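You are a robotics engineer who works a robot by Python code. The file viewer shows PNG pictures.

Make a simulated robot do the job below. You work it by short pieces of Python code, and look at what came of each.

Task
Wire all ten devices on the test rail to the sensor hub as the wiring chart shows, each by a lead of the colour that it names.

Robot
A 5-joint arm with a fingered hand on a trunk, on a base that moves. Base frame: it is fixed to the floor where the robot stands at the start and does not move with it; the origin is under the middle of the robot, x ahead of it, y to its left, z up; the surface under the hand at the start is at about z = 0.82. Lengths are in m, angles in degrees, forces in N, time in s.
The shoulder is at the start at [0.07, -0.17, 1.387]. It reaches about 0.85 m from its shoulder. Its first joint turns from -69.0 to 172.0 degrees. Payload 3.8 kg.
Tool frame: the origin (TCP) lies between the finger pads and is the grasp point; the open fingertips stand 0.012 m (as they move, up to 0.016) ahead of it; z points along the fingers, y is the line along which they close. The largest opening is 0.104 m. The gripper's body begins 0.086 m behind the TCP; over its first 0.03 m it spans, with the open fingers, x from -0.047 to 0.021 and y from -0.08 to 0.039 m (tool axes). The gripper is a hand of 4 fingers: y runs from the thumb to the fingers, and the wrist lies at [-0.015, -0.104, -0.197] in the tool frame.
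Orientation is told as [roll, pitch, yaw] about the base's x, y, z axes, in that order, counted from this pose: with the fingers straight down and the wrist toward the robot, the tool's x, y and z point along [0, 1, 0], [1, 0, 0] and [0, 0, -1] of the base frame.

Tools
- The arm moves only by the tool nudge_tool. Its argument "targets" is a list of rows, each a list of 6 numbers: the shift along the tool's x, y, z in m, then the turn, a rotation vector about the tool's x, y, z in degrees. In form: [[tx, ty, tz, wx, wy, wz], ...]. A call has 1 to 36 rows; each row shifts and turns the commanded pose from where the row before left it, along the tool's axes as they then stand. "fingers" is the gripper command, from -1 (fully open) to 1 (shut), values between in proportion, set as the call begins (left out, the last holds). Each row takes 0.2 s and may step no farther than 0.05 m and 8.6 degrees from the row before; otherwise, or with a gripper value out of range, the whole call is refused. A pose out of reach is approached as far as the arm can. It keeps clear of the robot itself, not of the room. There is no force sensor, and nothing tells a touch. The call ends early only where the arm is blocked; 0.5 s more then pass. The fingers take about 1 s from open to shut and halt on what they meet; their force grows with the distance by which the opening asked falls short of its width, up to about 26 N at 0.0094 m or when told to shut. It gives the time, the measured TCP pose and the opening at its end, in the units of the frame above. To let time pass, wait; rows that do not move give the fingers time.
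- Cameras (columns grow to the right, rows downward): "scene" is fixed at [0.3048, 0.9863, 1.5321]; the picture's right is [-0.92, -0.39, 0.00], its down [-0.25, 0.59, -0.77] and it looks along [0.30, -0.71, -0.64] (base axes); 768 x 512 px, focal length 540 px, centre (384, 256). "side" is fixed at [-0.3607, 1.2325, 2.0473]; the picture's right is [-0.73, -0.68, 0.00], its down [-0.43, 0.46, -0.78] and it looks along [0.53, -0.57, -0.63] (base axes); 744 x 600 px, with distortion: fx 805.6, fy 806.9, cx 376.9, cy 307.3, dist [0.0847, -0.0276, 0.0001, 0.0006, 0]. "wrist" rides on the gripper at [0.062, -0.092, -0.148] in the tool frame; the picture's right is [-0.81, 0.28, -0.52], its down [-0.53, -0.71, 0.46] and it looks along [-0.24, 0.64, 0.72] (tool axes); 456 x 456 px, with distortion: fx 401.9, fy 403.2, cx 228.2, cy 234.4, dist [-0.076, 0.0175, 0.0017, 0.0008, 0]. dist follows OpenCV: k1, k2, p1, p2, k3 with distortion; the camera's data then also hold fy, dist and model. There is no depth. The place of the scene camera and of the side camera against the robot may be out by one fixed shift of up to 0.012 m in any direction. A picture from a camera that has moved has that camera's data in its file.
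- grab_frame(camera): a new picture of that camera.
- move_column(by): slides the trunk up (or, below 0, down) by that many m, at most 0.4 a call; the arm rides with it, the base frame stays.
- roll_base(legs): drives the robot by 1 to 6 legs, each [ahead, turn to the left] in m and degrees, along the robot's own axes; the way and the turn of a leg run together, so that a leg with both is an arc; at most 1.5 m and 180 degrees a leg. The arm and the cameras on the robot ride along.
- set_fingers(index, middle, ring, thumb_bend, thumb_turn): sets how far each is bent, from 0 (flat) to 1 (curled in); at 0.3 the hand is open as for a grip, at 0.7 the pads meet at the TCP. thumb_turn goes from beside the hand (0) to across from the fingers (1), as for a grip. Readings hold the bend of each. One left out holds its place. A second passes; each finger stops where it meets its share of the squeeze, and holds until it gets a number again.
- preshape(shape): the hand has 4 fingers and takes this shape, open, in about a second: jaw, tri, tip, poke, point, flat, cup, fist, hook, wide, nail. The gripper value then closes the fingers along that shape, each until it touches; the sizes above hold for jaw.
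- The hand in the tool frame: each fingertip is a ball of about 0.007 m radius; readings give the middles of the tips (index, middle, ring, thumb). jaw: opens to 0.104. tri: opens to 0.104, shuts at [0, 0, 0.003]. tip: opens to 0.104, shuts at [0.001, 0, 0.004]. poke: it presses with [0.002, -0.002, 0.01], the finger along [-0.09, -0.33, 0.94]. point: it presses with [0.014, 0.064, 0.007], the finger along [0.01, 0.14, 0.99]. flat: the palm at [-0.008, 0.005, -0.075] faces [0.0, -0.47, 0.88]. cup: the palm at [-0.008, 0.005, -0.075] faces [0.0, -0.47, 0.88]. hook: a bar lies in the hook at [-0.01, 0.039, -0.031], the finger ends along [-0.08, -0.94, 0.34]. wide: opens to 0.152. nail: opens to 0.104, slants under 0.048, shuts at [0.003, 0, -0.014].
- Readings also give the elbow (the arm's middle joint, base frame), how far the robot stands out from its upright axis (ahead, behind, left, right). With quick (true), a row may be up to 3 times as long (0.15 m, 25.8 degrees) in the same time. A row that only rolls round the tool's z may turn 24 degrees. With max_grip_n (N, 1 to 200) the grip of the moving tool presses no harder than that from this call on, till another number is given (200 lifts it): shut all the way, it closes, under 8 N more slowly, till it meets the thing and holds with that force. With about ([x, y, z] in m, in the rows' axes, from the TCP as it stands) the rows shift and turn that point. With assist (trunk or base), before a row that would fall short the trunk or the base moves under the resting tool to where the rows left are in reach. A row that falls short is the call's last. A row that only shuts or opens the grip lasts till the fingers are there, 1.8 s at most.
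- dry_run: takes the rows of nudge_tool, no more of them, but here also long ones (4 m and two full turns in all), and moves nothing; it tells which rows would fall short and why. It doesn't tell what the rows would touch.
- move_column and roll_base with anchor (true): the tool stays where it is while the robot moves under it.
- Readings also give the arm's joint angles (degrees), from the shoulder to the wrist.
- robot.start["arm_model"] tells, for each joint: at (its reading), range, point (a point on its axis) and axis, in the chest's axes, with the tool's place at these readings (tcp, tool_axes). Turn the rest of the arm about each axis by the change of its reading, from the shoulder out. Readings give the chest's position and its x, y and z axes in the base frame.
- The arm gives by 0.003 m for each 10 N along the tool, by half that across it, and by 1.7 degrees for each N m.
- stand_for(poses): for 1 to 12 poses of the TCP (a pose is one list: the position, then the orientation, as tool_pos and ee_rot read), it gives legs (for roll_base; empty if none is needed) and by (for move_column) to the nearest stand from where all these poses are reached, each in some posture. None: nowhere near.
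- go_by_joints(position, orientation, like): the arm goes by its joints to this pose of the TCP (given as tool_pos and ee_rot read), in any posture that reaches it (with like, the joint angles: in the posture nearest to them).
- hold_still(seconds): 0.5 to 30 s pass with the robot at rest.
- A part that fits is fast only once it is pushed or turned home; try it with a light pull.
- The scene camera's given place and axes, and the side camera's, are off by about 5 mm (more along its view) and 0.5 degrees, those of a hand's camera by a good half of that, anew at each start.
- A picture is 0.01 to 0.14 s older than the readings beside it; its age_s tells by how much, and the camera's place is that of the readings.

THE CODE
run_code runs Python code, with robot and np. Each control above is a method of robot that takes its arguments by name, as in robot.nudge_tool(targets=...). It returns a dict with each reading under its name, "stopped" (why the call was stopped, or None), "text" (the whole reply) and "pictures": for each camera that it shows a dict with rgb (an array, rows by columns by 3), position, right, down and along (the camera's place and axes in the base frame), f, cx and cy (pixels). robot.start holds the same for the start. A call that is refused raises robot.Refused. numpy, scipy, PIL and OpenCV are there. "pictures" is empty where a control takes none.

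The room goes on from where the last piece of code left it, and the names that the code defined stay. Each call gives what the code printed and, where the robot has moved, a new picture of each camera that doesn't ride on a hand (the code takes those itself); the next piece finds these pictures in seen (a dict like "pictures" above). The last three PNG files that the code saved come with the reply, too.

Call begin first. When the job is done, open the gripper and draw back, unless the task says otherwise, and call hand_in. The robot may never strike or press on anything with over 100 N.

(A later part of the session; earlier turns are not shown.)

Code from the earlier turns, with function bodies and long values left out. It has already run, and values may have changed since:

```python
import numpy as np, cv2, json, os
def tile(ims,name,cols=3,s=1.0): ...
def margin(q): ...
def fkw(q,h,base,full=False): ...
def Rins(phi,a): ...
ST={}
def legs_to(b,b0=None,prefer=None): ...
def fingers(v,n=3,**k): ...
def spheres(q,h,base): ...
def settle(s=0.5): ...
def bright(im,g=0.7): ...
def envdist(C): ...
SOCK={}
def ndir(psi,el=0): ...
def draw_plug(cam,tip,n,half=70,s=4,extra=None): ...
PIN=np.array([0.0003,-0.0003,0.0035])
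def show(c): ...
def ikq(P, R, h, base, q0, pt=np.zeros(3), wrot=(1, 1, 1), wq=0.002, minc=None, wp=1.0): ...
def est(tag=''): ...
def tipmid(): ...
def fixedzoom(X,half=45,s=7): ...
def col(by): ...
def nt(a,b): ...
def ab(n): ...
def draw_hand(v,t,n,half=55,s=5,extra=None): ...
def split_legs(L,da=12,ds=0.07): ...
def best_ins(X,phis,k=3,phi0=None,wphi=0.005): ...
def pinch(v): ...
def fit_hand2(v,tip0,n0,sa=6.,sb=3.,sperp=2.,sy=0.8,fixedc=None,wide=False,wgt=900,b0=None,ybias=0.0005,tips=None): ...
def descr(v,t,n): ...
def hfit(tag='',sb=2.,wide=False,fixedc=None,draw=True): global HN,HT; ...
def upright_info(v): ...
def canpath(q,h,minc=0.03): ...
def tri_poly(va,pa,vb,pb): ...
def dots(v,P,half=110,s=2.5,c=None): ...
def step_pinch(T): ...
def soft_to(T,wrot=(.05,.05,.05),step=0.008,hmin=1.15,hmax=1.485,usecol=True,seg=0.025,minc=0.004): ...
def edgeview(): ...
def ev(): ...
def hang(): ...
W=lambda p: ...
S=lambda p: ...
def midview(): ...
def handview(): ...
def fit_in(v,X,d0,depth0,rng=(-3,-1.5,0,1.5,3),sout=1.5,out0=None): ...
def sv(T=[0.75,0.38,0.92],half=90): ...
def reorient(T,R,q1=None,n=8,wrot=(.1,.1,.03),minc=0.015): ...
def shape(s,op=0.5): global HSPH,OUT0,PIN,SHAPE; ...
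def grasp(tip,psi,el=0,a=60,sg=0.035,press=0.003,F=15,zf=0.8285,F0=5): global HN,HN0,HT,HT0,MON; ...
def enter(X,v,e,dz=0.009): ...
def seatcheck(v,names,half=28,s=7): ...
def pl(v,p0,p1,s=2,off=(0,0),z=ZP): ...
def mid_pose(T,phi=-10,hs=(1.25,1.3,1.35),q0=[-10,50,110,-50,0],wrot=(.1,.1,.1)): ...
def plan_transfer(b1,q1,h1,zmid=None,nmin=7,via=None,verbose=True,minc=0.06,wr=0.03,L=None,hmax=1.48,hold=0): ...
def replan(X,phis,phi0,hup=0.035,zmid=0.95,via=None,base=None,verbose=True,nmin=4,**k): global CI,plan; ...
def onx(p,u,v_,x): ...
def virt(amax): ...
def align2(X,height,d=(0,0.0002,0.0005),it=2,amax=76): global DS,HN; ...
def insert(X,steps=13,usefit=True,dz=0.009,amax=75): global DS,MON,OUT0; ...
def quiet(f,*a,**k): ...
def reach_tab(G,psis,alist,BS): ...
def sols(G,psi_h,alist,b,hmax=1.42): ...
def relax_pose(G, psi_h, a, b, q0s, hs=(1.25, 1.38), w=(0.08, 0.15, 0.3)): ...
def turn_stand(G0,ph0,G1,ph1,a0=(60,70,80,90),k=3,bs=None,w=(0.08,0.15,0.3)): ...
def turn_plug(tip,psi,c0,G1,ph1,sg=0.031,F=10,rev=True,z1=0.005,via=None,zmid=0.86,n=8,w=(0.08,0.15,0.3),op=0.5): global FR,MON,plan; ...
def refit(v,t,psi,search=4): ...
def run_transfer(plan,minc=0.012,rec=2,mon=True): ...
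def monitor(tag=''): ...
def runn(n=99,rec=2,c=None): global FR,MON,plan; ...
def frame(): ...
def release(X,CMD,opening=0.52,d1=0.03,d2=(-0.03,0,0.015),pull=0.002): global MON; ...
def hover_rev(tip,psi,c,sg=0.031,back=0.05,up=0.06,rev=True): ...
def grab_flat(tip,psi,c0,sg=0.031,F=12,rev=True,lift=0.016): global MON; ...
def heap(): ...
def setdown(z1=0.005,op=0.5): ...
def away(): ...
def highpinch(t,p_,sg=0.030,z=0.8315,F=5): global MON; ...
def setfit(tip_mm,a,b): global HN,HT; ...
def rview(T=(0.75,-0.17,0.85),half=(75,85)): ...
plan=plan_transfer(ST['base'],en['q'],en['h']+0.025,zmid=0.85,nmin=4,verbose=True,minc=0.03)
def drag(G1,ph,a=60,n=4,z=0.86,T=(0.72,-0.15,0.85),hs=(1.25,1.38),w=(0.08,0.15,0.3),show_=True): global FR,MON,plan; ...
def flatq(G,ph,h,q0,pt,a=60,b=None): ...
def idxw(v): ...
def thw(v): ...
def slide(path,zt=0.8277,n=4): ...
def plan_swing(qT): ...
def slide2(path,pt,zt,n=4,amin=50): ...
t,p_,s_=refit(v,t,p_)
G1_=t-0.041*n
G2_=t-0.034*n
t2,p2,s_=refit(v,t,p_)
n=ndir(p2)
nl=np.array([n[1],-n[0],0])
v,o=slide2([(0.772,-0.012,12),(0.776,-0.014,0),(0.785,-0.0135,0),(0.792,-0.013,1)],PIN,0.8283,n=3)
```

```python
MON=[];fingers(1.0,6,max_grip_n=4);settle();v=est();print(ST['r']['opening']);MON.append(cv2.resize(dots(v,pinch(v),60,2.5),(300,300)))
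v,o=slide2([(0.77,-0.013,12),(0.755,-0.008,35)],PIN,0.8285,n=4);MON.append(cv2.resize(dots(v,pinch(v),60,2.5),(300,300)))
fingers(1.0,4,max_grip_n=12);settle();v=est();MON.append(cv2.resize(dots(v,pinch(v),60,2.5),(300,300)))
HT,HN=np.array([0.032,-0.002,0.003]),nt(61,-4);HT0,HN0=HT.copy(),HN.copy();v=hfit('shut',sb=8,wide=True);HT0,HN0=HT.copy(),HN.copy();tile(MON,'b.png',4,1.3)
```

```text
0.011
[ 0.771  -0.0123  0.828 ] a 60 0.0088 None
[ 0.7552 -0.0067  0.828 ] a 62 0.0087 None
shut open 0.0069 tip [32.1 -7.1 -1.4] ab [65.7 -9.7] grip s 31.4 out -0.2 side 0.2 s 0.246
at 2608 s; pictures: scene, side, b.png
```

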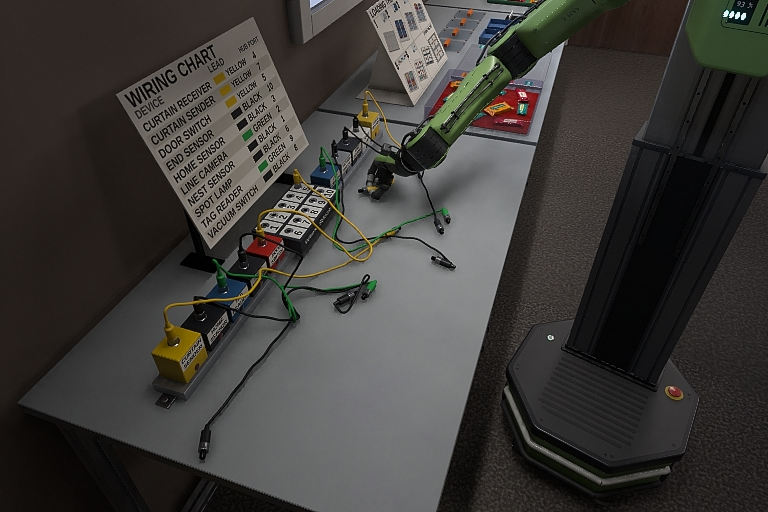

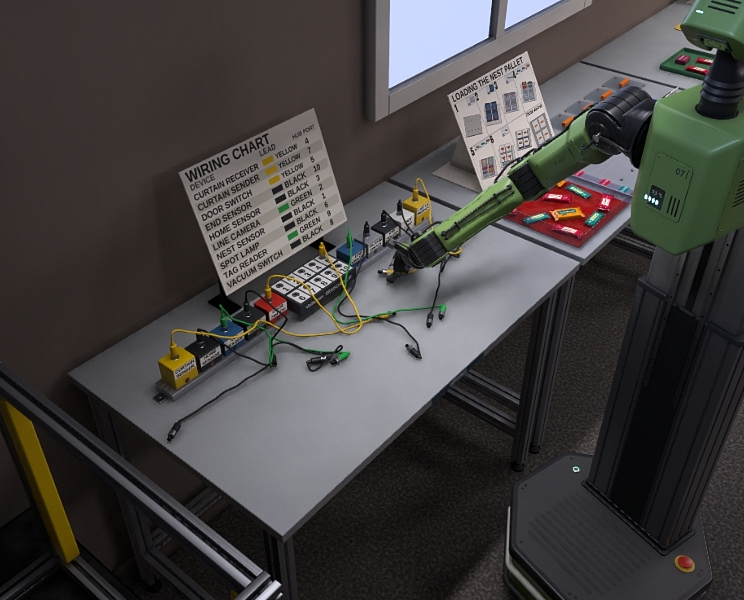

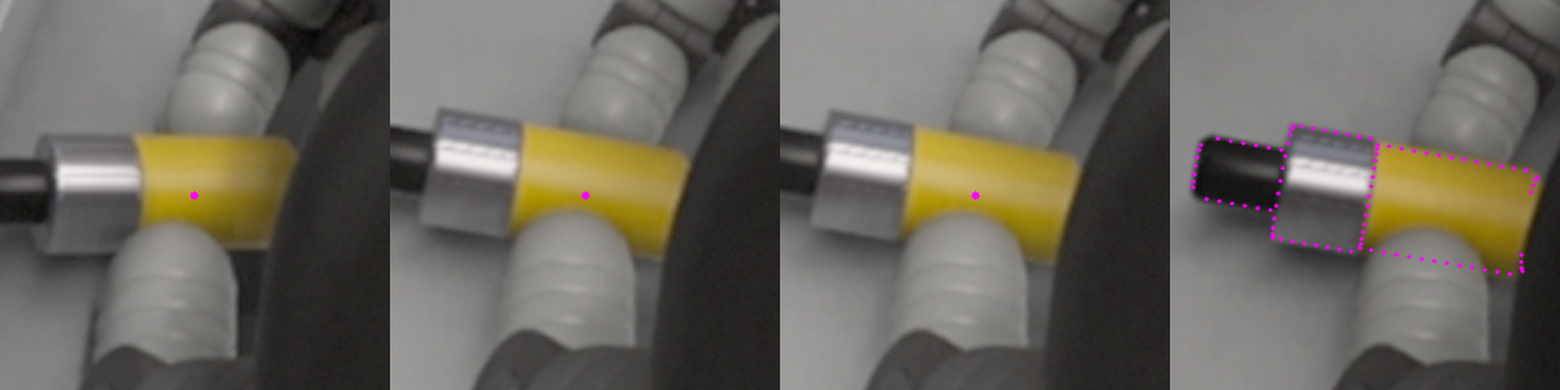

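```python
MON=[];col(0.008);col(0.008);fingers(1.0,3,max_grip_n=15);col(0.03);settle();v=hfit('firm',sb=4);HT0,HN0=HT.copy(),HN.copy();tile(MON,'b.png',4,1.3)
X=SOCK[4]
replan(X,(-28,-25,-22,-20),-23,hup=0.06,zmid=1.0,nmin=10,via=[0.72,0.12,1.02])
```

```text
firm open 0.0067 tip [33.3 -7.3 -3.9] ab [ 69.6 -10. ] grip s 31.8 out -0.7 side 0.5 s 0.255
{'score': np.float64(1.0), 'base': array([ 0.12,  0.15, 30.  ]), 'h': np.float64(1.286), 'q': array([ 14.643,  21.511,  76.022, -12.183, -48.42 ]), 'k': np.float64(0.43), 'kr': np.float64(0.066), 'cl': np.float64(0.096), 'phi': np.int64(-20), 'tot': np.float64(0.577)}
[0.   7.53] [-24.  49.  80. -78. 136.] h1.44 P [0.75 0.01 0.91] swing [0.73 0.08 0.86] n [ 0.4  0.9 -0.2] y [ 0.8 -0.6  0.2] c 0.040 0.058
[0.06 0.  ] [-30.  52.  84. -82. 121.] h1.47 P [0.75 0.03 0.95] swing [0.76 0.07 0.91] n [ 0.3  0.9 -0.4] y [ 0.9 -0.3  0.3] c 0.052 0.073
[0.06 0.  ] [-37.  54.  88. -86. 105.] h1.48 P [0.75 0.05 0.98] swing [0.76 0.09 0.95] n [ 0.1  0.7 -0.7] y [ 0.9 -0.   0.3] c 0.082 0.091
[0.06 0.  ] [-42.  57.  90. -88.  90.] h1.48 P [0.76 0.06 0.99] swing [0.76 0.11 0.98] n [-0.   0.4 -0.9] y [1.  0.2 0.2] c 0.104 0.104
[0.06 0.  ] [-46.  57.  88. -87.  74.] h1.48 P [0.76 0.08 1.  ] swing [0.76 0.12 0.99] n [-0.2  0.1 -1. ] y [0.9 0.3 0.1] c 0.115 0.114
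[0.06 0.  ] [-49.  55.  85. -85.  59.] h1.48 P [0.77 0.09 1.  ] swing [0.77 0.14 1.  ] n [-0.3 -0.1 -0.9] y [ 0.9  0.4 -0.2] c 0.113 0.104
[  0.   -11.23] [-38.  58.  89. -78.  43.] h1.48 P [0.78 0.1  1.  ] swing [ 0.75 -0.03  1.  ] n [-0.4 -0.1 -0.9] y [ 0.8  0.5 -0.3] c 0.104 0.099
[  0.   -11.23] [-25.  55.  92. -68.  28.] h1.48 P [0.79 0.11 1.  ] swing [ 0.76 -0.03  1.  ] n [-0.5  0.  -0.9] y [ 0.8  0.6 -0.2] c 0.103 0.100
[  0.   -11.23] [-12.  47.  91. -56.  13.] h1.47 P [0.81 0.12 1.  ] swing [ 0.77 -0.02  1.  ] n [-0.5  0.2 -0.8] y [ 0.7  0.7 -0.1] c 0.106 0.105
[  0.   -11.23] [ -1.  36.  91. -44.  -2.] h1.44 P [0.82 0.13 0.99] swing [ 0.79 -0.01  1.  ] n [-0.4  0.3 -0.9] y [0.7 0.7 0.1] c 0.110 0.111
[  0.   -11.23] [  9.  24.  88. -32. -17.] h1.39 P [0.84 0.13 0.99] swing [ 0.81 -0.01  0.99] n [-0.3  0.4 -0.9] y [0.6 0.7 0.3] c 0.101 0.106
[0 0] [ 12.  22.  83. -22. -33.] h1.37 P [0.87 0.14 0.98] swing [0.84 0.13 0.99] n [-0.2  0.2 -1. ] y [0.5 0.8 0.3] c 0.089 0.072
[0 0] [ 15.  22.  76. -12. -48.] h1.35 P [0.89 0.14 0.96] swing [0.87 0.14 0.98] n [ 0. -0. -1.] y [0.3 0.9 0.2] c 0.065 0.047
min clear 0.040
at 2612 s; pictures: scene, side, b.png
```

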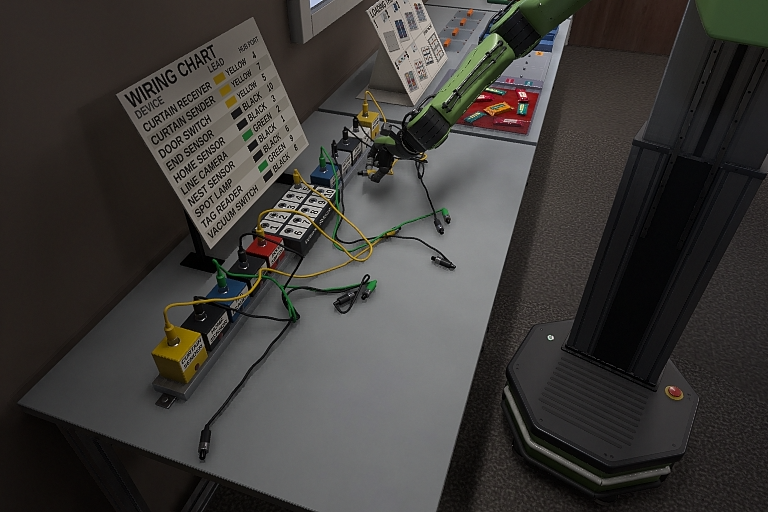

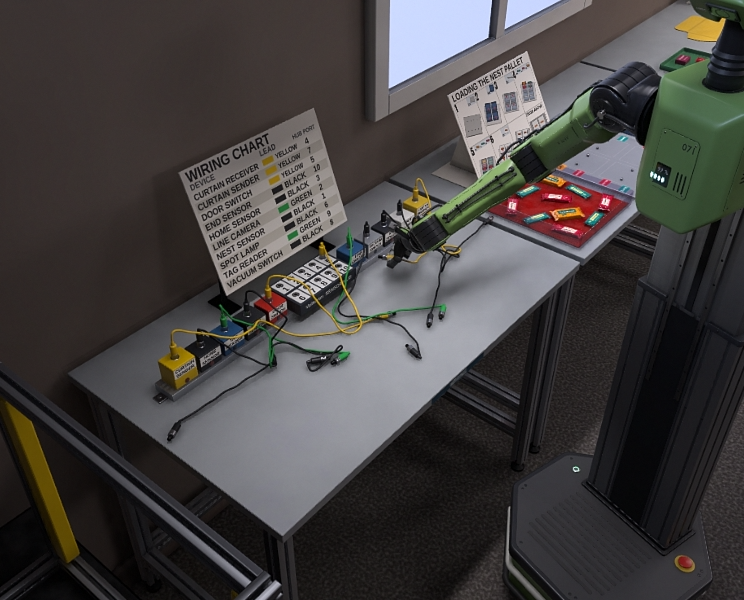

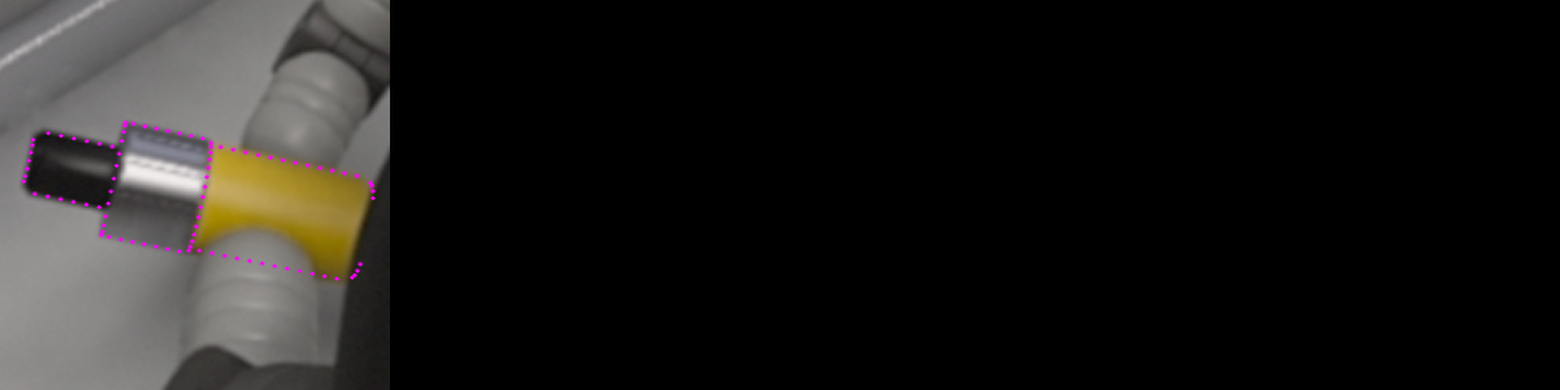

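```python
cs=best_ins(X,(-28,-24,-20),k=0,phi0=-24)
seen_=set();k_=0
for c in cs:
    key=tuple(np.round(c['base'],2))
    if key in seen_: continue
    seen_.add(key);k_+=1
    if c['base'][2]>=50 or k_<4: print(np.round(c['base'],2),'h%.2f'%c['h'],np.round(c['q']),'phi',c['phi'],'sc %.2f tot %.2f k %.2f cl %.3f'%(c['score'],c['tot'],c['k'],c['cl']))
    if k_>60: break
```

```text
[ 0.12  0.15 30.  ] h1.29 [ 15.  22.  76. -12. -48.] phi -20 sc 1.00 tot 0.57 k 0.43 cl 0.096
[ 0.12  0.25 30.  ] h1.22 [  7.  39.  90. -21. -30.] phi -24 sc 1.00 tot 0.53 k 0.44 cl 0.068
[ 0.04  0.1  40.  ] h1.22 [ 24.  32.  68. -17. -40.] phi -20 sc 1.00 tot 0.50 k 0.50 cl 0.079
[ 0.    0.05 50.  ] h1.17 [ 26.  43.  66. -22. -31.] phi -20 sc 0.87 tot 0.27 k 0.56 cl 0.064
[ 0.   0.1 50. ] h1.18 [ 19.  48.  66. -17. -24.] phi -20 sc 0.81 tot 0.24 k 0.59 cl 0.088
[ 0.12 -0.05 70.  ] h1.14 [-49. 109. 101. -73.  72.] phi -28 sc 0.32 tot 0.13 k 0.67 cl 0.098
[ 0.11 -0.11 78.63] h1.15 [-45. 100.  94. -70.  65.] phi -28 sc 0.07 tot -0.05 k 0.89 cl 0.098
[ 0.    0.15 50.  ] h1.17 [ 11.  56.  69. -14. -14.] phi -20 sc 0.51 tot -0.07 k 0.71 cl 0.096
[-0.04  0.15 50.  ] h1.15 [ 26.  51.  58. -19. -25.] phi -28 sc 0.57 tot -0.08 k 0.71 cl 0.082
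[-0.04  0.05 50.  ] h1.14 [ 38.  40.  53. -20. -38.] phi -24 sc 0.60 tot -0.08 k 0.70 cl 0.065
[ 0.1  -0.16 78.63] h1.15 [-59. 113.  87. -62.  81.] phi -20 sc -0.00 tot -0.09 k 0.65 cl 0.097
[-0.04  0.1  50.  ] h1.19 [ 32.  43.  48. -11. -33.] phi -24 sc 0.41 tot -0.20 k 0.80 cl 0.098
[ 0.04  0.1  50.  ] h1.12 [  9.  58.  86. -31. -12.] phi -20 sc 0.34 tot -0.22 k 0.79 cl 0.057
[-0.04  0.2  50.  ] h1.17 [ 20.  55.  55. -12. -18.] phi -28 sc 0.41 tot -0.22 k 0.79 cl 0.098
[-0.04  0.   60.  ] h1.15 [ 29.  50.  54. -18. -26.] phi -20 sc 0.46 tot -0.24 k 0.77 cl 0.083
[-0.04  0.05 60.  ] h1.16 [ 20.  57.  56. -15. -17.] phi -20 sc 0.37 tot -0.28 k 0.82 cl 0.096
[ 0.04  0.05 50.  ] h1.12 [ 19.  48.  84. -35. -24.] phi -20 sc 0.27 tot -0.29 k 0.51 cl 0.025
[ 0.12 -0.1  80.  ] h1.18 [-55. 103.  94. -73.  76.] phi -28 sc -0.19 tot -0.35 k 0.82 cl 0.098
[ 0.  0. 50.] h1.12 [ 34.  38.  67. -29. -38.] phi -20 sc 0.29 tot -0.39 k 0.54 cl 0.028
[ 0.08 -0.1  80.  ] h1.17 [-53. 102.  86. -64.  74.] phi -28 sc -0.30 tot -0.65 k 0.91 cl 0.098
[ 0.09 -0.2  88.63] h1.17 [-59. 104.  77. -58.  80.] phi -20 sc -0.61 tot -0.75 k 0.95 cl 0.097
[-0.04  0.25 50.  ] h1.18 [ 14.  59.  52.  -6. -12.] phi -28 sc -0.14 tot -0.78 k 0.91 cl 0.098
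[-0.04  0.   50.  ] h1.19 [ 45.  34.  37.  -8. -46.] phi -20 sc -0.15 tot -0.85 k 1.07 cl 0.096
at 2612 s; pictures: none, as the robot has not moved
```

```python
def stage1(b1,qf,hf,T,nmin=6,zmid=None,da=6,ds=0.05,verbose=True,via=None):
    global plan
    Pf,Rf=fkw(qf,hf,b1);best=None
    for h in (1.3,1.36,1.42):
        q,ep,er=ikq(np.array(T),Rf,h,b1,qf,wrot=(.1,.1,.1),wq=0.02,minc=0.05);c=np.linalg.norm(ep)+0.1*np.linalg.norm(er)+0.3*max(0,10-margin(q))+0.3*max(0,12-q[1])
        if best is None or c<best[0]: best=(c,q,h,er)
    _,q,h,er=best;print('mid',np.round(q),h,np.round(er))
    L=split_legs(legs_to(b1),da=da,ds=ds);plan=plan_transfer(b1,q,h,zmid=T[2] if zmid is None else zmid,nmin=nmin,L=L,verbose=verbose,via=via);mc=min(p_['c'] for p_ in plan);print('min clear %.3f'%mc);assert mc>0.02
c=[c for c in cs if np.allclose(c['base'],[0.12,0.25,30])][0];CI=c;show(c)
stage1(c['base'],c['q'],c['h'],[0.72,0.06,0.97])
```

```text
{'score': np.float64(1.0), 'base': array([ 0.12,  0.25, 30.  ]), 'h': np.float64(1.216), 'q': array([  6.779,  39.108,  89.839, -21.14 , -30.056]), 'k': np.float64(0.436), 'kr': np.float64(0.126), 'cl': np.float64(0.068), 'phi': np.int64(-24), 'tot': np.float64(0.53)}
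mid [-28.  54. 103. -21. -11.] 1.42 [  3.  18. -15.]
[0.   4.24] [-21.  47.  78. -75. 146.] h1.42 P [ 0.76 -0.    0.88] swing [0.75 0.04 0.86] n [0.6 0.8 0. ] y [ 0.7 -0.7  0.1] c 0.040 0.041
[0.   4.24] [-27.  49.  78. -76. 140.] h1.44 P [ 0.75 -0.    0.9 ] swing [0.74 0.04 0.88] n [ 0.5  0.9 -0.1] y [ 0.8 -0.6  0.2] c 0.041 0.050
[0.05 0.  ] [-32.  50.  80. -77. 134.] h1.46 P [0.75 0.   0.91] swing [0.76 0.04 0.9 ] n [ 0.4  0.9 -0.3] y [ 0.8 -0.5  0.3] c 0.046 0.056
[0.05 0.  ] [-37.  51.  81. -78. 129.] h1.47 P [0.75 0.   0.93] swing [0.76 0.05 0.91] n [ 0.3  0.8 -0.4] y [ 0.9 -0.4  0.3] c 0.056 0.065
[0.05 0.  ] [-42.  51.  83. -79. 123.] h1.48 P [0.75 0.01 0.94] swing [0.75 0.05 0.93] n [ 0.3  0.8 -0.6] y [ 0.9 -0.2  0.4] c 0.067 0.074
[0.05 0.  ] [-47.  52.  84. -80. 116.] h1.48 P [0.75 0.01 0.95] swing [0.75 0.05 0.94] n [ 0.2  0.7 -0.7] y [ 0.9 -0.1  0.4] c 0.078 0.080
[0.05 0.  ] [-52.  53.  85. -81. 110.] h1.48 P [0.75 0.01 0.96] swing [0.75 0.06 0.95] n [ 0.1  0.6 -0.8] y [ 0.9 -0.   0.3] c 0.087 0.087
[0.05 0.  ] [-56.  52.  84. -80. 104.] h1.48 P [0.75 0.02 0.97] swing [0.75 0.06 0.96] n [ 0.   0.4 -0.9] y [1.  0.1 0.3] c 0.094 0.094
[0.05 0.  ] [-58.  51.  82. -78.  97.] h1.48 P [0.74 0.02 0.97] swing [0.75 0.06 0.97] n [-0.   0.3 -1. ] y [1.  0.1 0.2] c 0.098 0.098
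[0.05 0.  ] [-60.  49.  79. -76.  90.] h1.48 P [0.74 0.02 0.97] swing [0.75 0.06 0.97] n [-0.1  0.2 -1. ] y [1.  0.1 0.1] c 0.097 0.097
[0.05 0.  ] [-62.  48.  77. -74.  83.] h1.47 P [0.74 0.03 0.97] swing [0.74 0.07 0.97] n [-0.2  0.1 -1. ] y [ 1.   0.2 -0. ] c 0.095 0.095
[ 0.   -5.71] [-60.  52.  80. -71.  76.] h1.48 P [0.74 0.03 0.97] swing [ 0.71 -0.03  0.97] n [-0.3  0.1 -1. ] y [ 1.   0.2 -0.1] c 0.092 0.090
[ 0.   -5.71] [-59.  56.  84. -69.  69.] h1.48 P [0.74 0.03 0.97] swing [ 0.71 -0.03  0.97] n [-0.4  0.  -0.9] y [ 0.9  0.3 -0.2] c 0.090 0.089
[ 0.   -5.71] [-56.  59.  88. -66.  61.] h1.48 P [0.74 0.03 0.97] swing [ 0.71 -0.03  0.97] n [-0.5  0.  -0.9] y [ 0.9  0.4 -0.3] c 0.089 0.088
[ 0.   -5.71] [-53.  61.  91. -62.  53.] h1.48 P [0.74 0.04 0.97] swing [ 0.71 -0.03  0.97] n [-0.5  0.  -0.8] y [ 0.8  0.4 -0.3] c 0.088 0.090
[ 0.   -5.71] [-49.  62.  93. -57.  46.] h1.48 P [0.73 0.04 0.97] swing [ 0.71 -0.02  0.97] n [-0.6  0.  -0.8] y [ 0.8  0.5 -0.3] c 0.090 0.092
[ 0.   -5.71] [-44.  62.  94. -51.  38.] h1.48 P [0.73 0.04 0.96] swing [ 0.71 -0.02  0.97] n [-0.6  0.1 -0.8] y [ 0.7  0.6 -0.3] c 0.092 0.098
[ 0.   -5.71] [-39.  61.  97. -46.  30.] h1.47 P [0.73 0.05 0.96] swing [ 0.71 -0.02  0.96] n [-0.6  0.1 -0.8] y [ 0.7  0.7 -0.2] c 0.095 0.106
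[ 0.   -5.71] [-35.  59.  99. -40.  22.] h1.45 P [0.73 0.05 0.96] swing [ 0.71 -0.01  0.96] n [-0.6  0.1 -0.8] y [ 0.6  0.7 -0.2] c 0.098 0.113
[ 0.   -5.71] [-31.  58. 102. -35.  14.] h1.43 P [0.73 0.05 0.96] swing [ 0.7  -0.01  0.96] n [-0.5  0.1 -0.8] y [ 0.6  0.8 -0.1] c 0.104 0.120
[ 0.   -5.71] [-27.  55. 105. -29.   6.] h1.41 P [0.72 0.05 0.96] swing [ 0.7  -0.01  0.96] n [-0.5  0.1 -0.9] y [0.5 0.8 0. ] c 0.110 0.126
[0 0] [-28.  54. 104. -25.  -3.] h1.41 P [0.72 0.06 0.97] swing [0.72 0.05 0.96] n [-0.4 -0.  -0.9] y [ 0.4  0.9 -0. ] c 0.116 0.119
[0 0] [-28.  54. 103. -21. -11.] h1.42 P [0.72 0.06 0.97] swing [0.72 0.06 0.97] n [-0.4 -0.1 -0.9] y [ 0.3  0.9 -0.1] c 0.119 0.123
min clear 0.040
at 2612 s; pictures: none, as the robot has not moved
```

```python
runn(11,rec=3)
```

```text
[10 a71 b-10 o-0.6] [9 a70 b-9 o-0.3] [8 a70 b-10 o-0.4] [7 a71 b-10 o-0.7] [6 a70 b-10 o-1.5] [5 a71 b-9 o-2.0] [4 a74 b-8 o-1.5] [3 a71 b-7 o-1.5] [2 a71 b-7 o-1.9] [1 a72 b-6 o-1.9] [0 a72 b-8 o-1.4]
at 2648 s; pictures: scene, side, a.png, b.png
```

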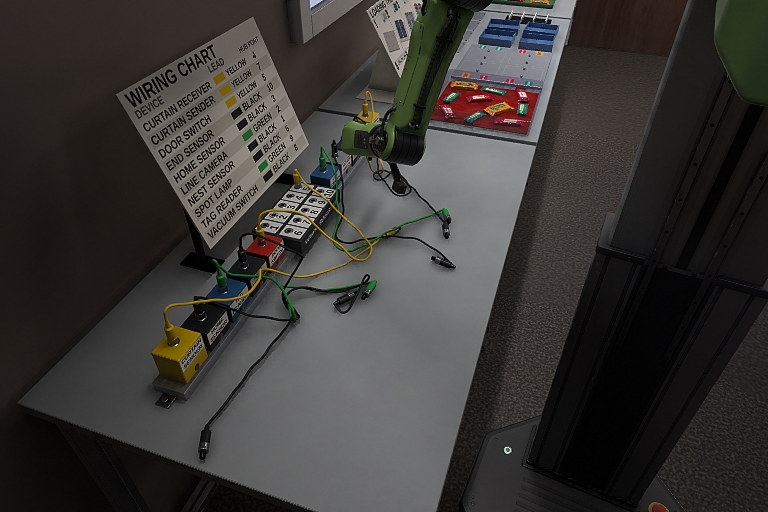

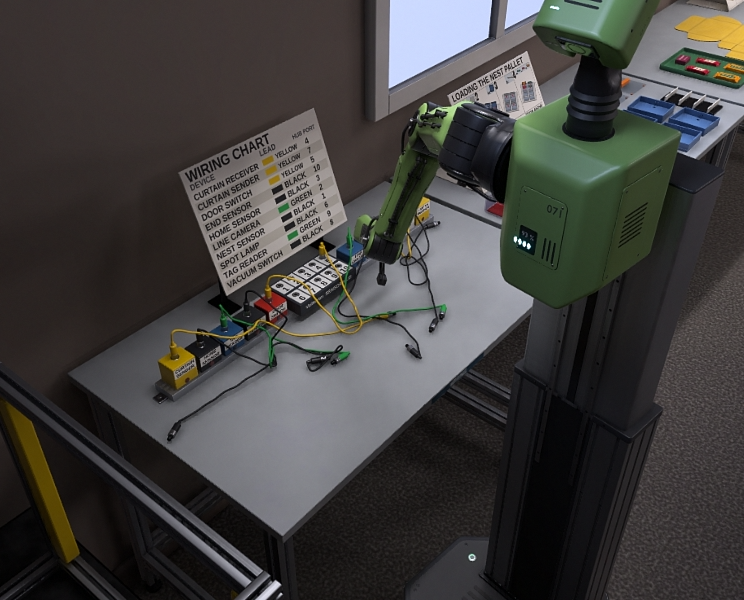

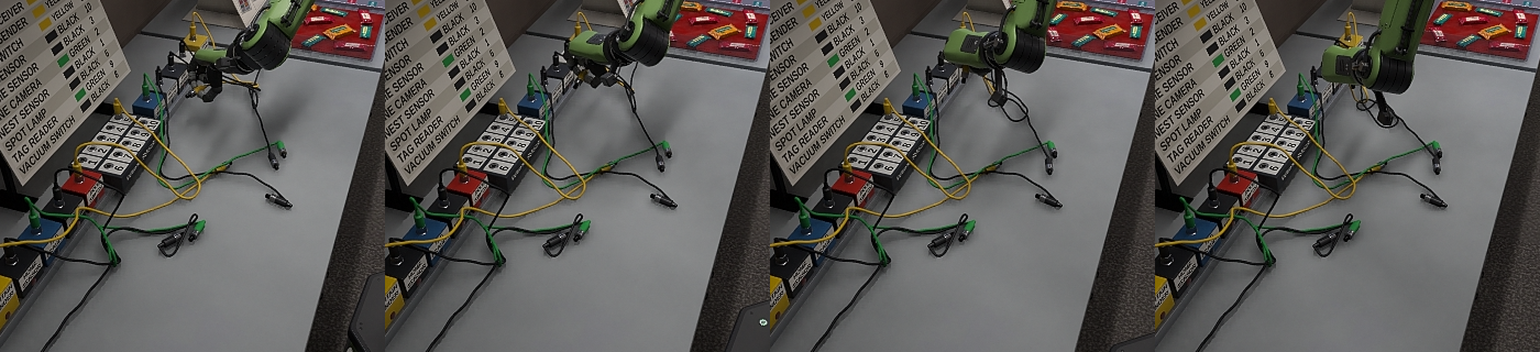

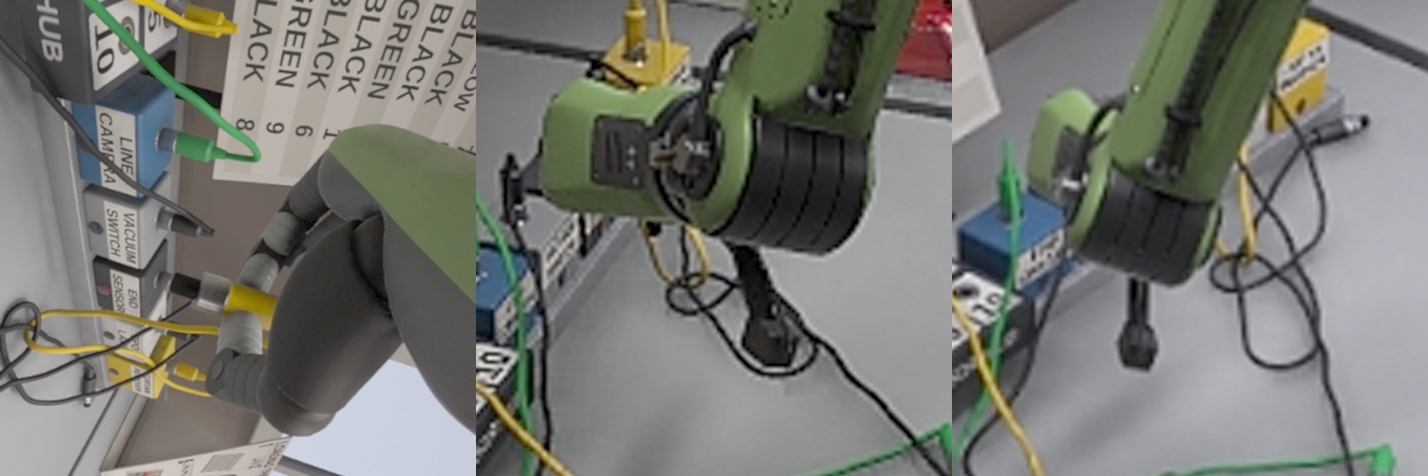

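```python
runn(rec=3)
```

```text
[11 a73 b-9 o-1.6] [10 a75 b-8 o-1.4] [9 a75 b-8 o-1.2] [8 a71 b-11 o-2.8] [7 a75 b-8 o-1.4] [6 a75 b-8 o-1.6] [5 a76 b-6 o-1.8] [4 a75 b-4 o-1.8] [3 a78 b-4 o-0.5] [2 a77 b-5 o-1.5] [1 a80 b-5 o-1.6] [0 a81 b-6 o-1.8] 
there open 0.007 tip [ 34.7  -5.4 -11.8] ab [82.8 -6.8] grip s 32.2 out -1.9 side 0.7 s 0.224
   tip-X [-189.4  -83.6   76.3] n [-0.55  0.   -0.84] tilt 33.2 phi -23
at 2685 s; pictures: scene, side, a.png, b.png
```

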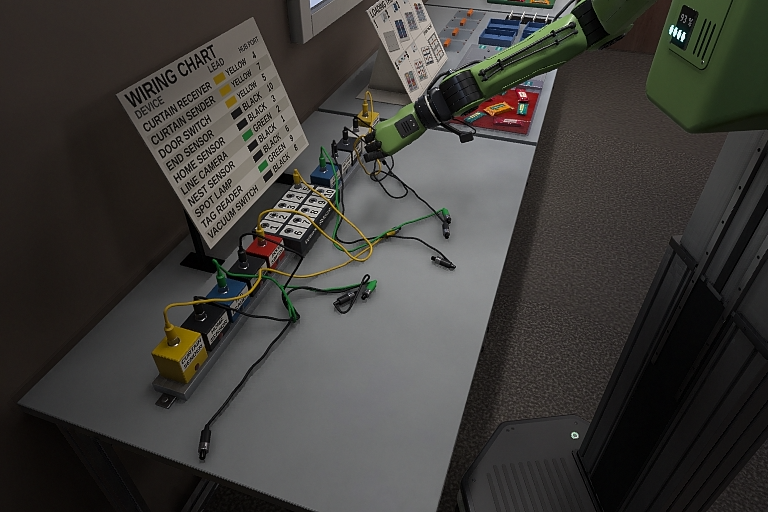

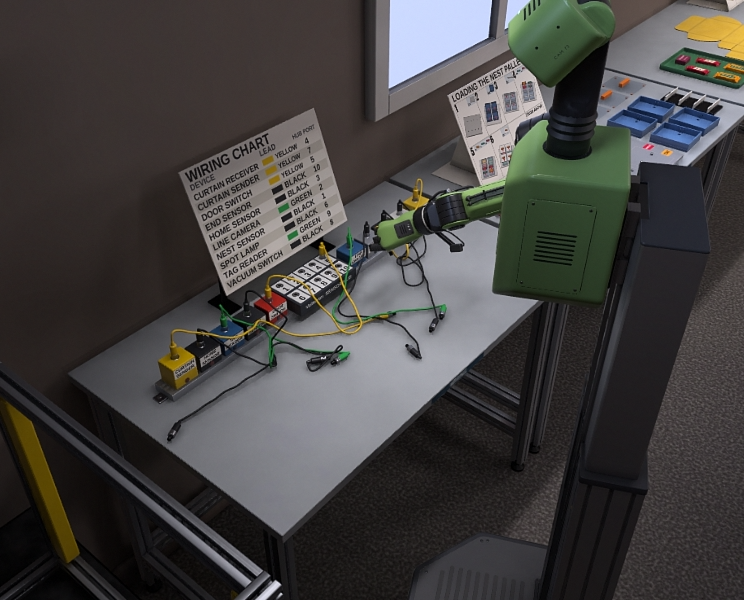

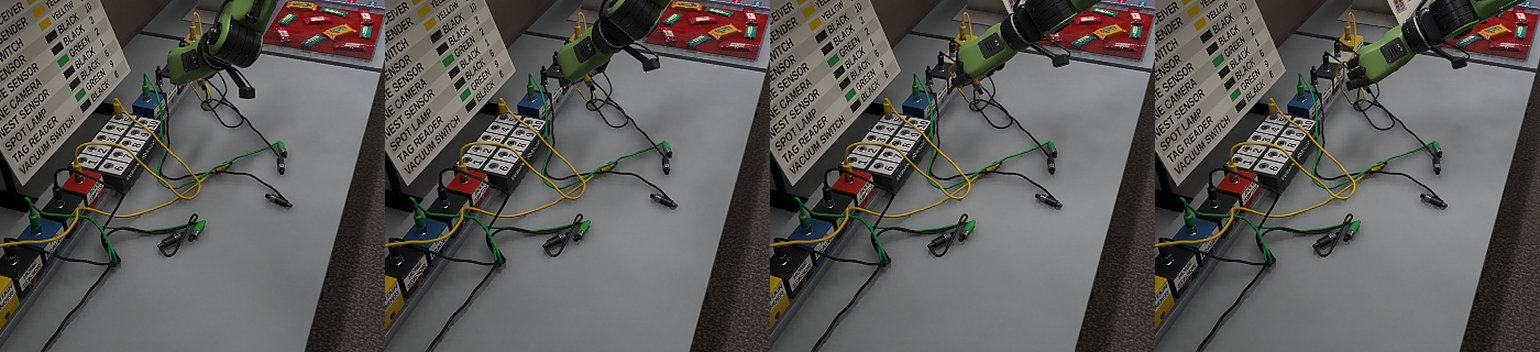

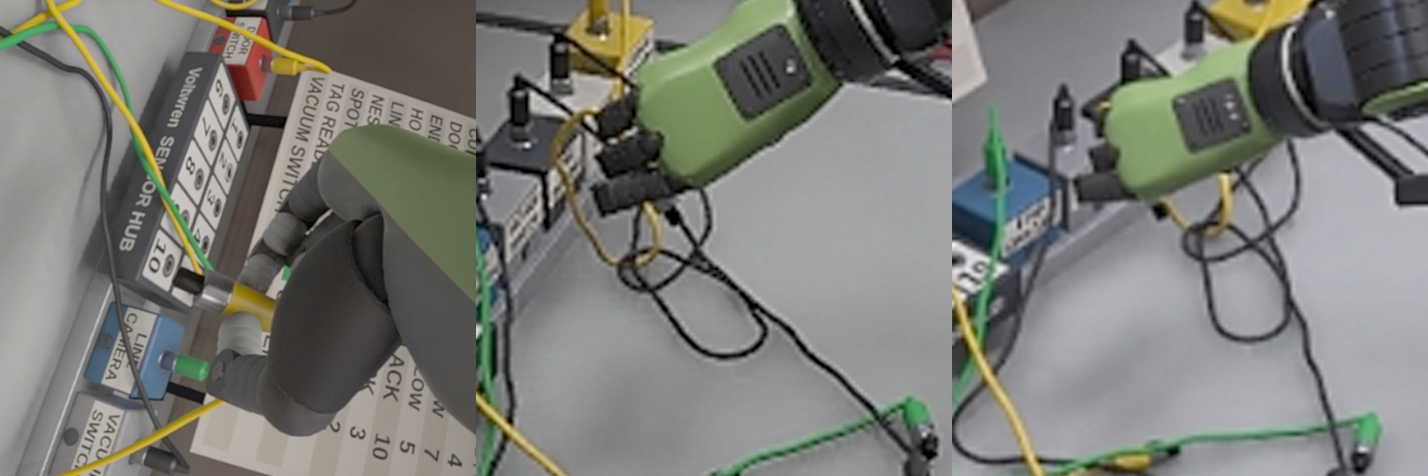

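```python
plan=plan_transfer(ST['base'],CI['q'],CI['h']+0.055,zmid=0.99,nmin=7,via=[0.78,0.17,1.0]);assert min(p_['c'] for p_ in plan)>0.02
runn(4,rec=2)
```

```text
[0 0] [-24.  51. 103. -20. -13.] h1.41 P [0.74 0.09 0.98] swing [0.72 0.06 0.97] n [-0.5  0.  -0.9] y [ 0.3  0.9 -0. ] c 0.123 0.123
[0 0] [-19.  48. 103. -20. -16.] h1.40 P [0.76 0.11 0.99] swing [0.74 0.09 0.98] n [-0.4  0.1 -0.9] y [0.3 0.9 0.1] c 0.120 0.120
[0 0] [-14.  45. 102. -20. -19.] h1.38 P [0.78 0.13 0.99] swing [0.76 0.11 0.99] n [-0.4  0.1 -0.9] y [0.3 0.9 0.1] c 0.114 0.114
[0 0] [-10.  43. 100. -20. -22.] h1.36 P [0.81 0.14 0.99] swing [0.78 0.13 0.99] n [-0.3  0.1 -0.9] y [0.3 0.9 0.1] c 0.106 0.106
[0 0] [ -4.  42.  98. -20. -24.] h1.34 P [0.83 0.15 0.99] swing [0.81 0.14 0.99] n [-0.3  0.1 -1. ] y [0.3 0.9 0.2] c 0.099 0.099
[0 0] [  1.  40.  94. -21. -27.] h1.31 P [0.86 0.15 0.98] swing [0.83 0.15 0.99] n [-0.2  0.1 -1. ] y [0.4 0.9 0.2] c 0.091 0.081
[0 0] [  7.  39.  90. -21. -30.] h1.27 P [0.89 0.14 0.96] swing [0.86 0.15 0.98] n [-0.2  0.1 -1. ] y [0.4 0.9 0.2] c 0.071 0.048
[3 a84 b-6 o-1.1] [2 a95 b-5 o-0.2] [1 a95 b-9 o0.2] [0 a100 b-9 o-0.2]
at 2703 s; pictures: scene, side, a.png, b.png
```

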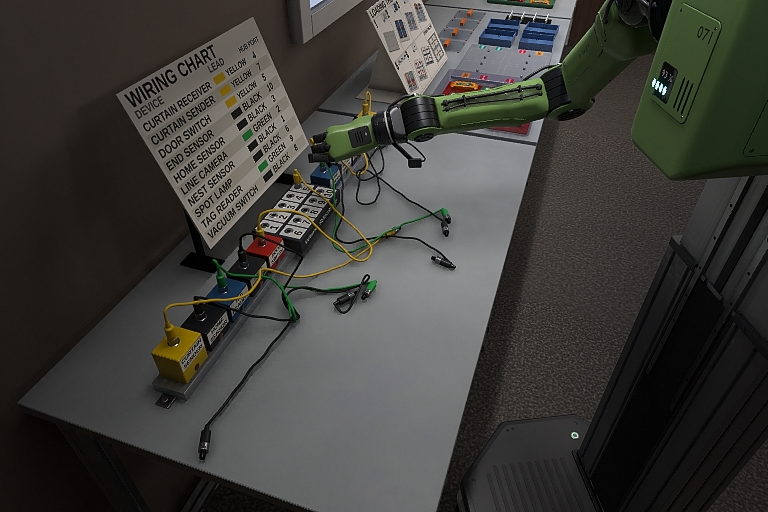

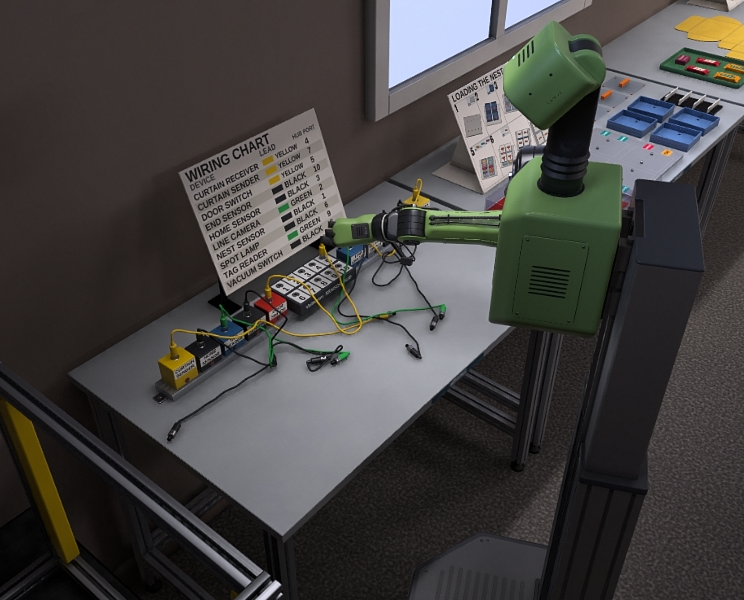

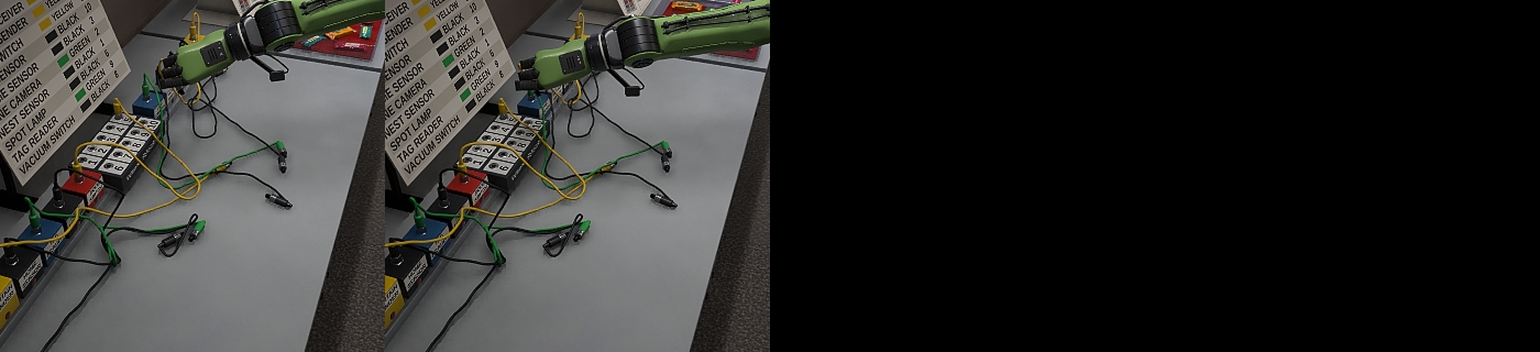

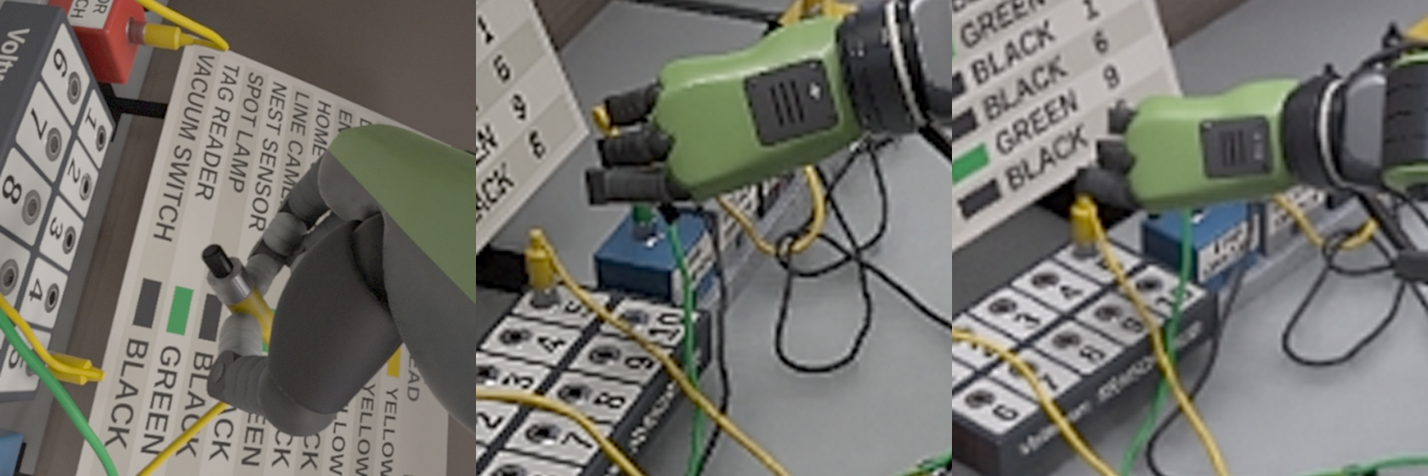

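```python
MON=[];best=None
for a0 in (95,105,115,125):
    n0=nt(a0,-8);t0=tipmid()+0.032*n0;v=est() if best is None else v
    t_,n_,s_=fit_hand2(v,t0,n0,sb=3,b0=-8,wide=True,ybias=0.0002,sperp=1.5);print(a0,descr(v,t_,n_),round(s_,3))
    if best is None or s_>best[0]: best=(s_,t_,n_)
_,HT,HN=best;HT0,HN0=HT.copy(),HN.copy();upright_info(v);tile([draw_hand(v,HT,HN,70,4)],'a.png',1)
```

```text
95 tip [ 31.2  -4.1 -28.6] ab [115.5  -6.4] grip s 32.0 out -0.9 side 1.0 0.154
105 tip [ 30.3  -0.4 -33.1] ab [124.4   1.3] grip s 33.6 out -0.1 side 0.3 0.253
115 tip [ 30.3  -0.6 -33.4] ab [124.7   0.9] grip s 33.7 out -0.1 side 0.3 0.252
125 tip [ 30.4  -1.4 -34.4] ab [127.4  -1.4] grip s 34.4 out 0.7 side 0.9 0.25
   tip-X [-112.5    8.1  104.4] n [-0.8   0.38 -0.46] tilt 62.5 phi -15
at 2705 s; pictures: a.png
```

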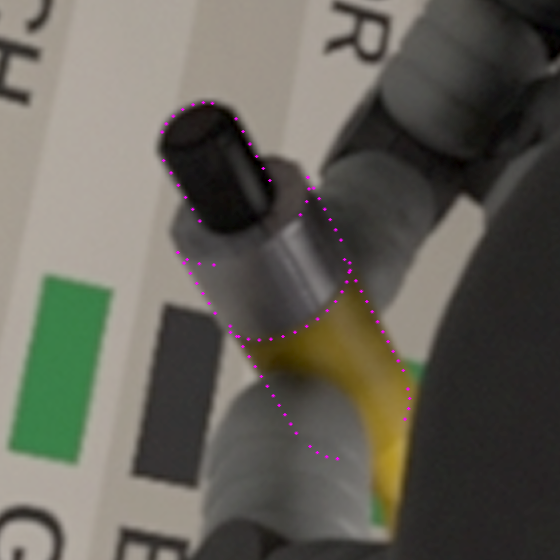

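```python
X8=SOCK[8]
def pose_for(Ttip,av,phi,h,q0,ht=None):
    ht=HT if ht is None else ht;R=Rins(phi,av);q,ep,er=ikq(np.array(Ttip),R,h,ST['base'],q0,pt=ht,wrot=(0.05,1,1),wq=0.002);return q,ep,er
for av in (76,80,84):
    for h in (1.14,1.17,1.2,1.23):
        q,ep,er=pose_for(X8+[0,0,0.002],av,-22,h,CI['q']);C,rr=spheres(q,h,ST['base']);d=envdist(C)-rr
        print(av,h,np.round(q),np.round(np.linalg.norm(ep),1),np.round(er),np.round(d[[0,1,3,6,7,8,9,12,13,14,15]],3))
```

```text
76 1.14 [  7.  40. 107. -40. -41.] 0.0 [ 1. -0.  0.] [ 0.004  0.002  0.011  0.021  0.062  0.023  0.09  -0.004  0.02   0.043  0.072]
76 1.17 [  4.  39. 103. -33. -41.] 0.0 [-1.  0. -0.] [0.004 0.002 0.01  0.021 0.061 0.022 0.089 0.02  0.037 0.055 0.077]
76 1.2 [  3.  38.  99. -26. -43.] 0.0 [-3.  0. -0.] [0.005 0.002 0.01  0.021 0.061 0.021 0.088 0.043 0.054 0.065 0.082]
76 1.23 [  2.  35.  94. -19. -44.] 0.0 [-5.  0. -0.] [0.005 0.001 0.009 0.022 0.06  0.021 0.087 0.065 0.07  0.076 0.087]
80 1.14 [  4.  43. 106. -31. -40.] 0.0 [-4.  0. -0.] [0.005 0.003 0.01  0.021 0.06  0.013 0.078 0.003 0.022 0.04  0.064]
80 1.17 [  2.  41. 102. -24. -42.] 0.0 [-6.  0. -0.] [0.005 0.003 0.009 0.021 0.059 0.013 0.077 0.025 0.038 0.051 0.069]
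80 1.2 [  1.  39.  97. -18. -44.] 0.0 [-8.  0. -0.] [0.006 0.002 0.009 0.021 0.058 0.012 0.076 0.046 0.053 0.061 0.074]
80 1.23 [  1.  36.  92. -12. -47.] 0.0 [-8.  0. -0.] [0.006 0.002 0.008 0.021 0.058 0.012 0.076 0.066 0.069 0.071 0.078]
84 1.14 [  1.  45. 104. -22. -41.] 0.0 [-9.  0. -0.] [0.006 0.004 0.009 0.021 0.057 0.005 0.066 0.01  0.024 0.038 0.057]
84 1.17 [  0.  42. 100. -16. -43.] 0.0 [-11.   0.  -0.] [0.006 0.004 0.008 0.021 0.056 0.004 0.066 0.029 0.038 0.047 0.062]
84 1.2 [  0.  39.  95. -11. -46.] 0.0 [-11.   0.  -0.] [0.006 0.004 0.008 0.021 0.056 0.004 0.066 0.047 0.052 0.056 0.066]
84 1.23 [  0.  36.  90.  -6. -49.] 0.0 [-11.   0.  -0.] [0.006 0.004 0.008 0.021 0.056 0.004 0.066 0.066 0.066 0.066 0.071]
at 2705 s; pictures: none, as the robot has not moved
```

```python
q,ep,er=pose_for(X8+[0,0,0.002],82,-22,1.21,CI['q'])
plan=plan_transfer(ST['base'],q,1.21+0.03,zmid=0.96,nmin=4,verbose=True);assert min(p_['c'] for p_ in plan)>0.015
FR=[];MON=[]
while plan:
    run_transfer([plan.pop(0)],rec=0,mon=False);v=hfit('go',sb=3,wide=True);HN0=HN.copy()
X=X8;upright_info(v);tile(MON+[cv2.resize(fixedzoom(pinch(v),50)[0],(300,300))],'a.png',5)
```

```text
[0 0] [ -7.  42.  99. -18. -28.] h1.33 P [0.82 0.15 0.97] swing [0.81 0.14 0.99] n [-0.8  0.3 -0.5] y [0.3 0.9 0.1] c 0.098 0.098
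[0 0] [ -5.  41.  98. -16. -34.] h1.30 P [0.83 0.16 0.96] swing [0.82 0.15 0.97] n [-0.7  0.3 -0.6] y [0.3 1.  0.1] c 0.081 0.081
[0 0] [ -2.  40.  97. -14. -40.] h1.28 P [0.85 0.17 0.96] swing [0.83 0.16 0.96] n [-0.7  0.2 -0.7] y [0.2 1.  0.1] c 0.064 0.064
[0 0] [  1.  38.  95. -12. -46.] h1.24 P [0.86 0.17 0.93] swing [0.85 0.17 0.96] n [-0.6  0.2 -0.7] y [0.2 1.  0. ] c 0.058 0.058
go open 0.0074 tip [ 30.7  -0.7 -33.5] ab [125.3   0.7] grip s 34.3 out -0.1 side 1.0 s 0.263
go open 0.0074 tip [ 30.9  -0.6 -33.7] ab [125.6   0.8] grip s 34.5 out 0.1 side 1.0 s 0.279
go open 0.0075 tip [ 31.   -0.9 -34.1] ab [126.3  -0. ] grip s 34.8 out 0.3 side 1.2 s 0.276
go open 0.0073 tip [ 30.7  -1.2 -33.1] ab [124.4  -0.3] grip s 33.9 out 0.3 side 0.9 s 0.273
   tip-X [ 1.  -0.5 31.4] n [-0.66  0.16 -0.74] tilt 42.4 phi -12
at 2715 s; pictures: scene, side, a.png
```

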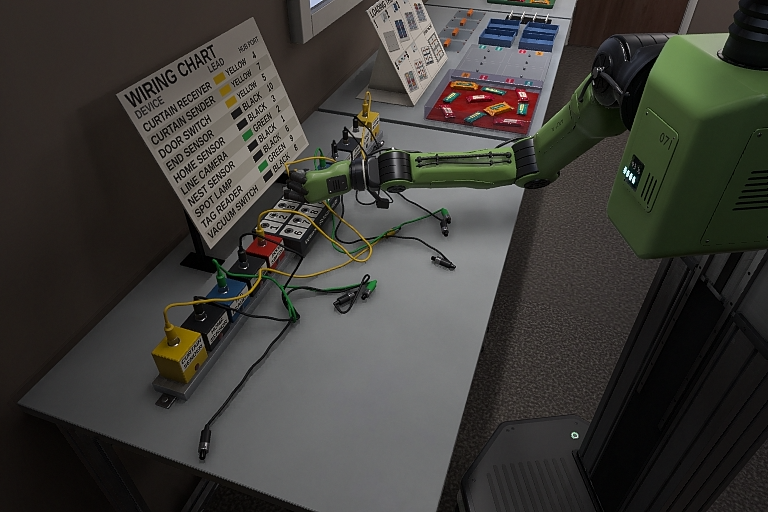

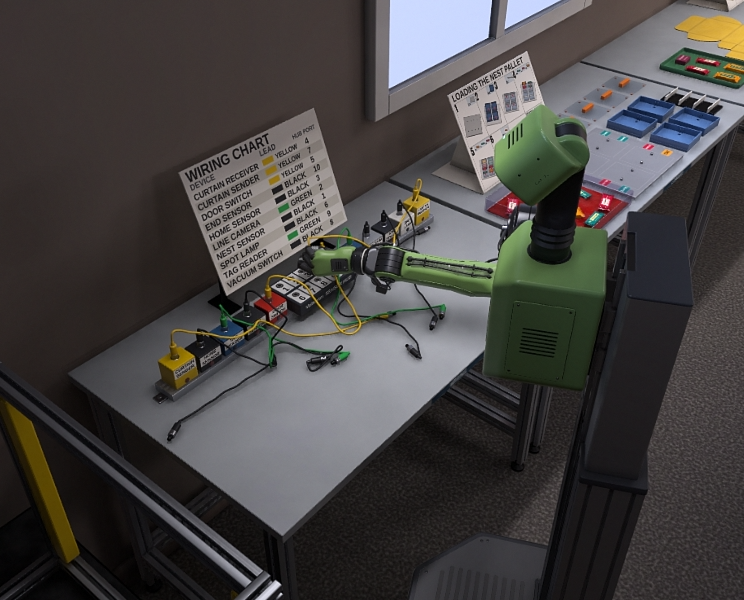

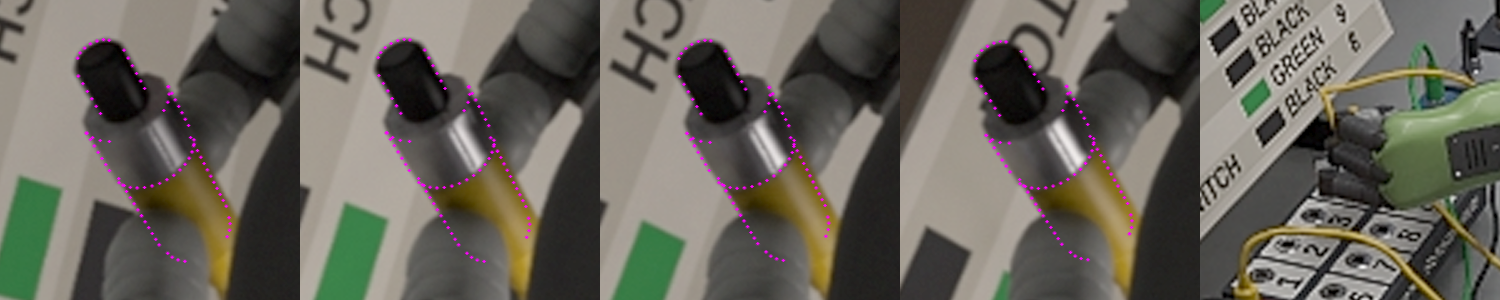

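```python
import inspect
MON=[];v=hfit('now',sb=3,wide=True);MON.append(cv2.resize(bright(v['rgb'],0.6),(456,456)));tile(MON,'b.png',3,1.0);print(HT,ab(HN),X)
```

```text
now open 0.0073 tip [ 30.6  -0.9 -32.7] ab [124.    0.2] grip s 33.6 out 0.3 side 0.9 s 0.276
[ 0.0306 -0.0009 -0.0327] (np.float64(123.96647910837923), np.float64(0.23155347869803583)) [0.8213 0.1813 0.8738]
at 2715 s; pictures: b.png
```

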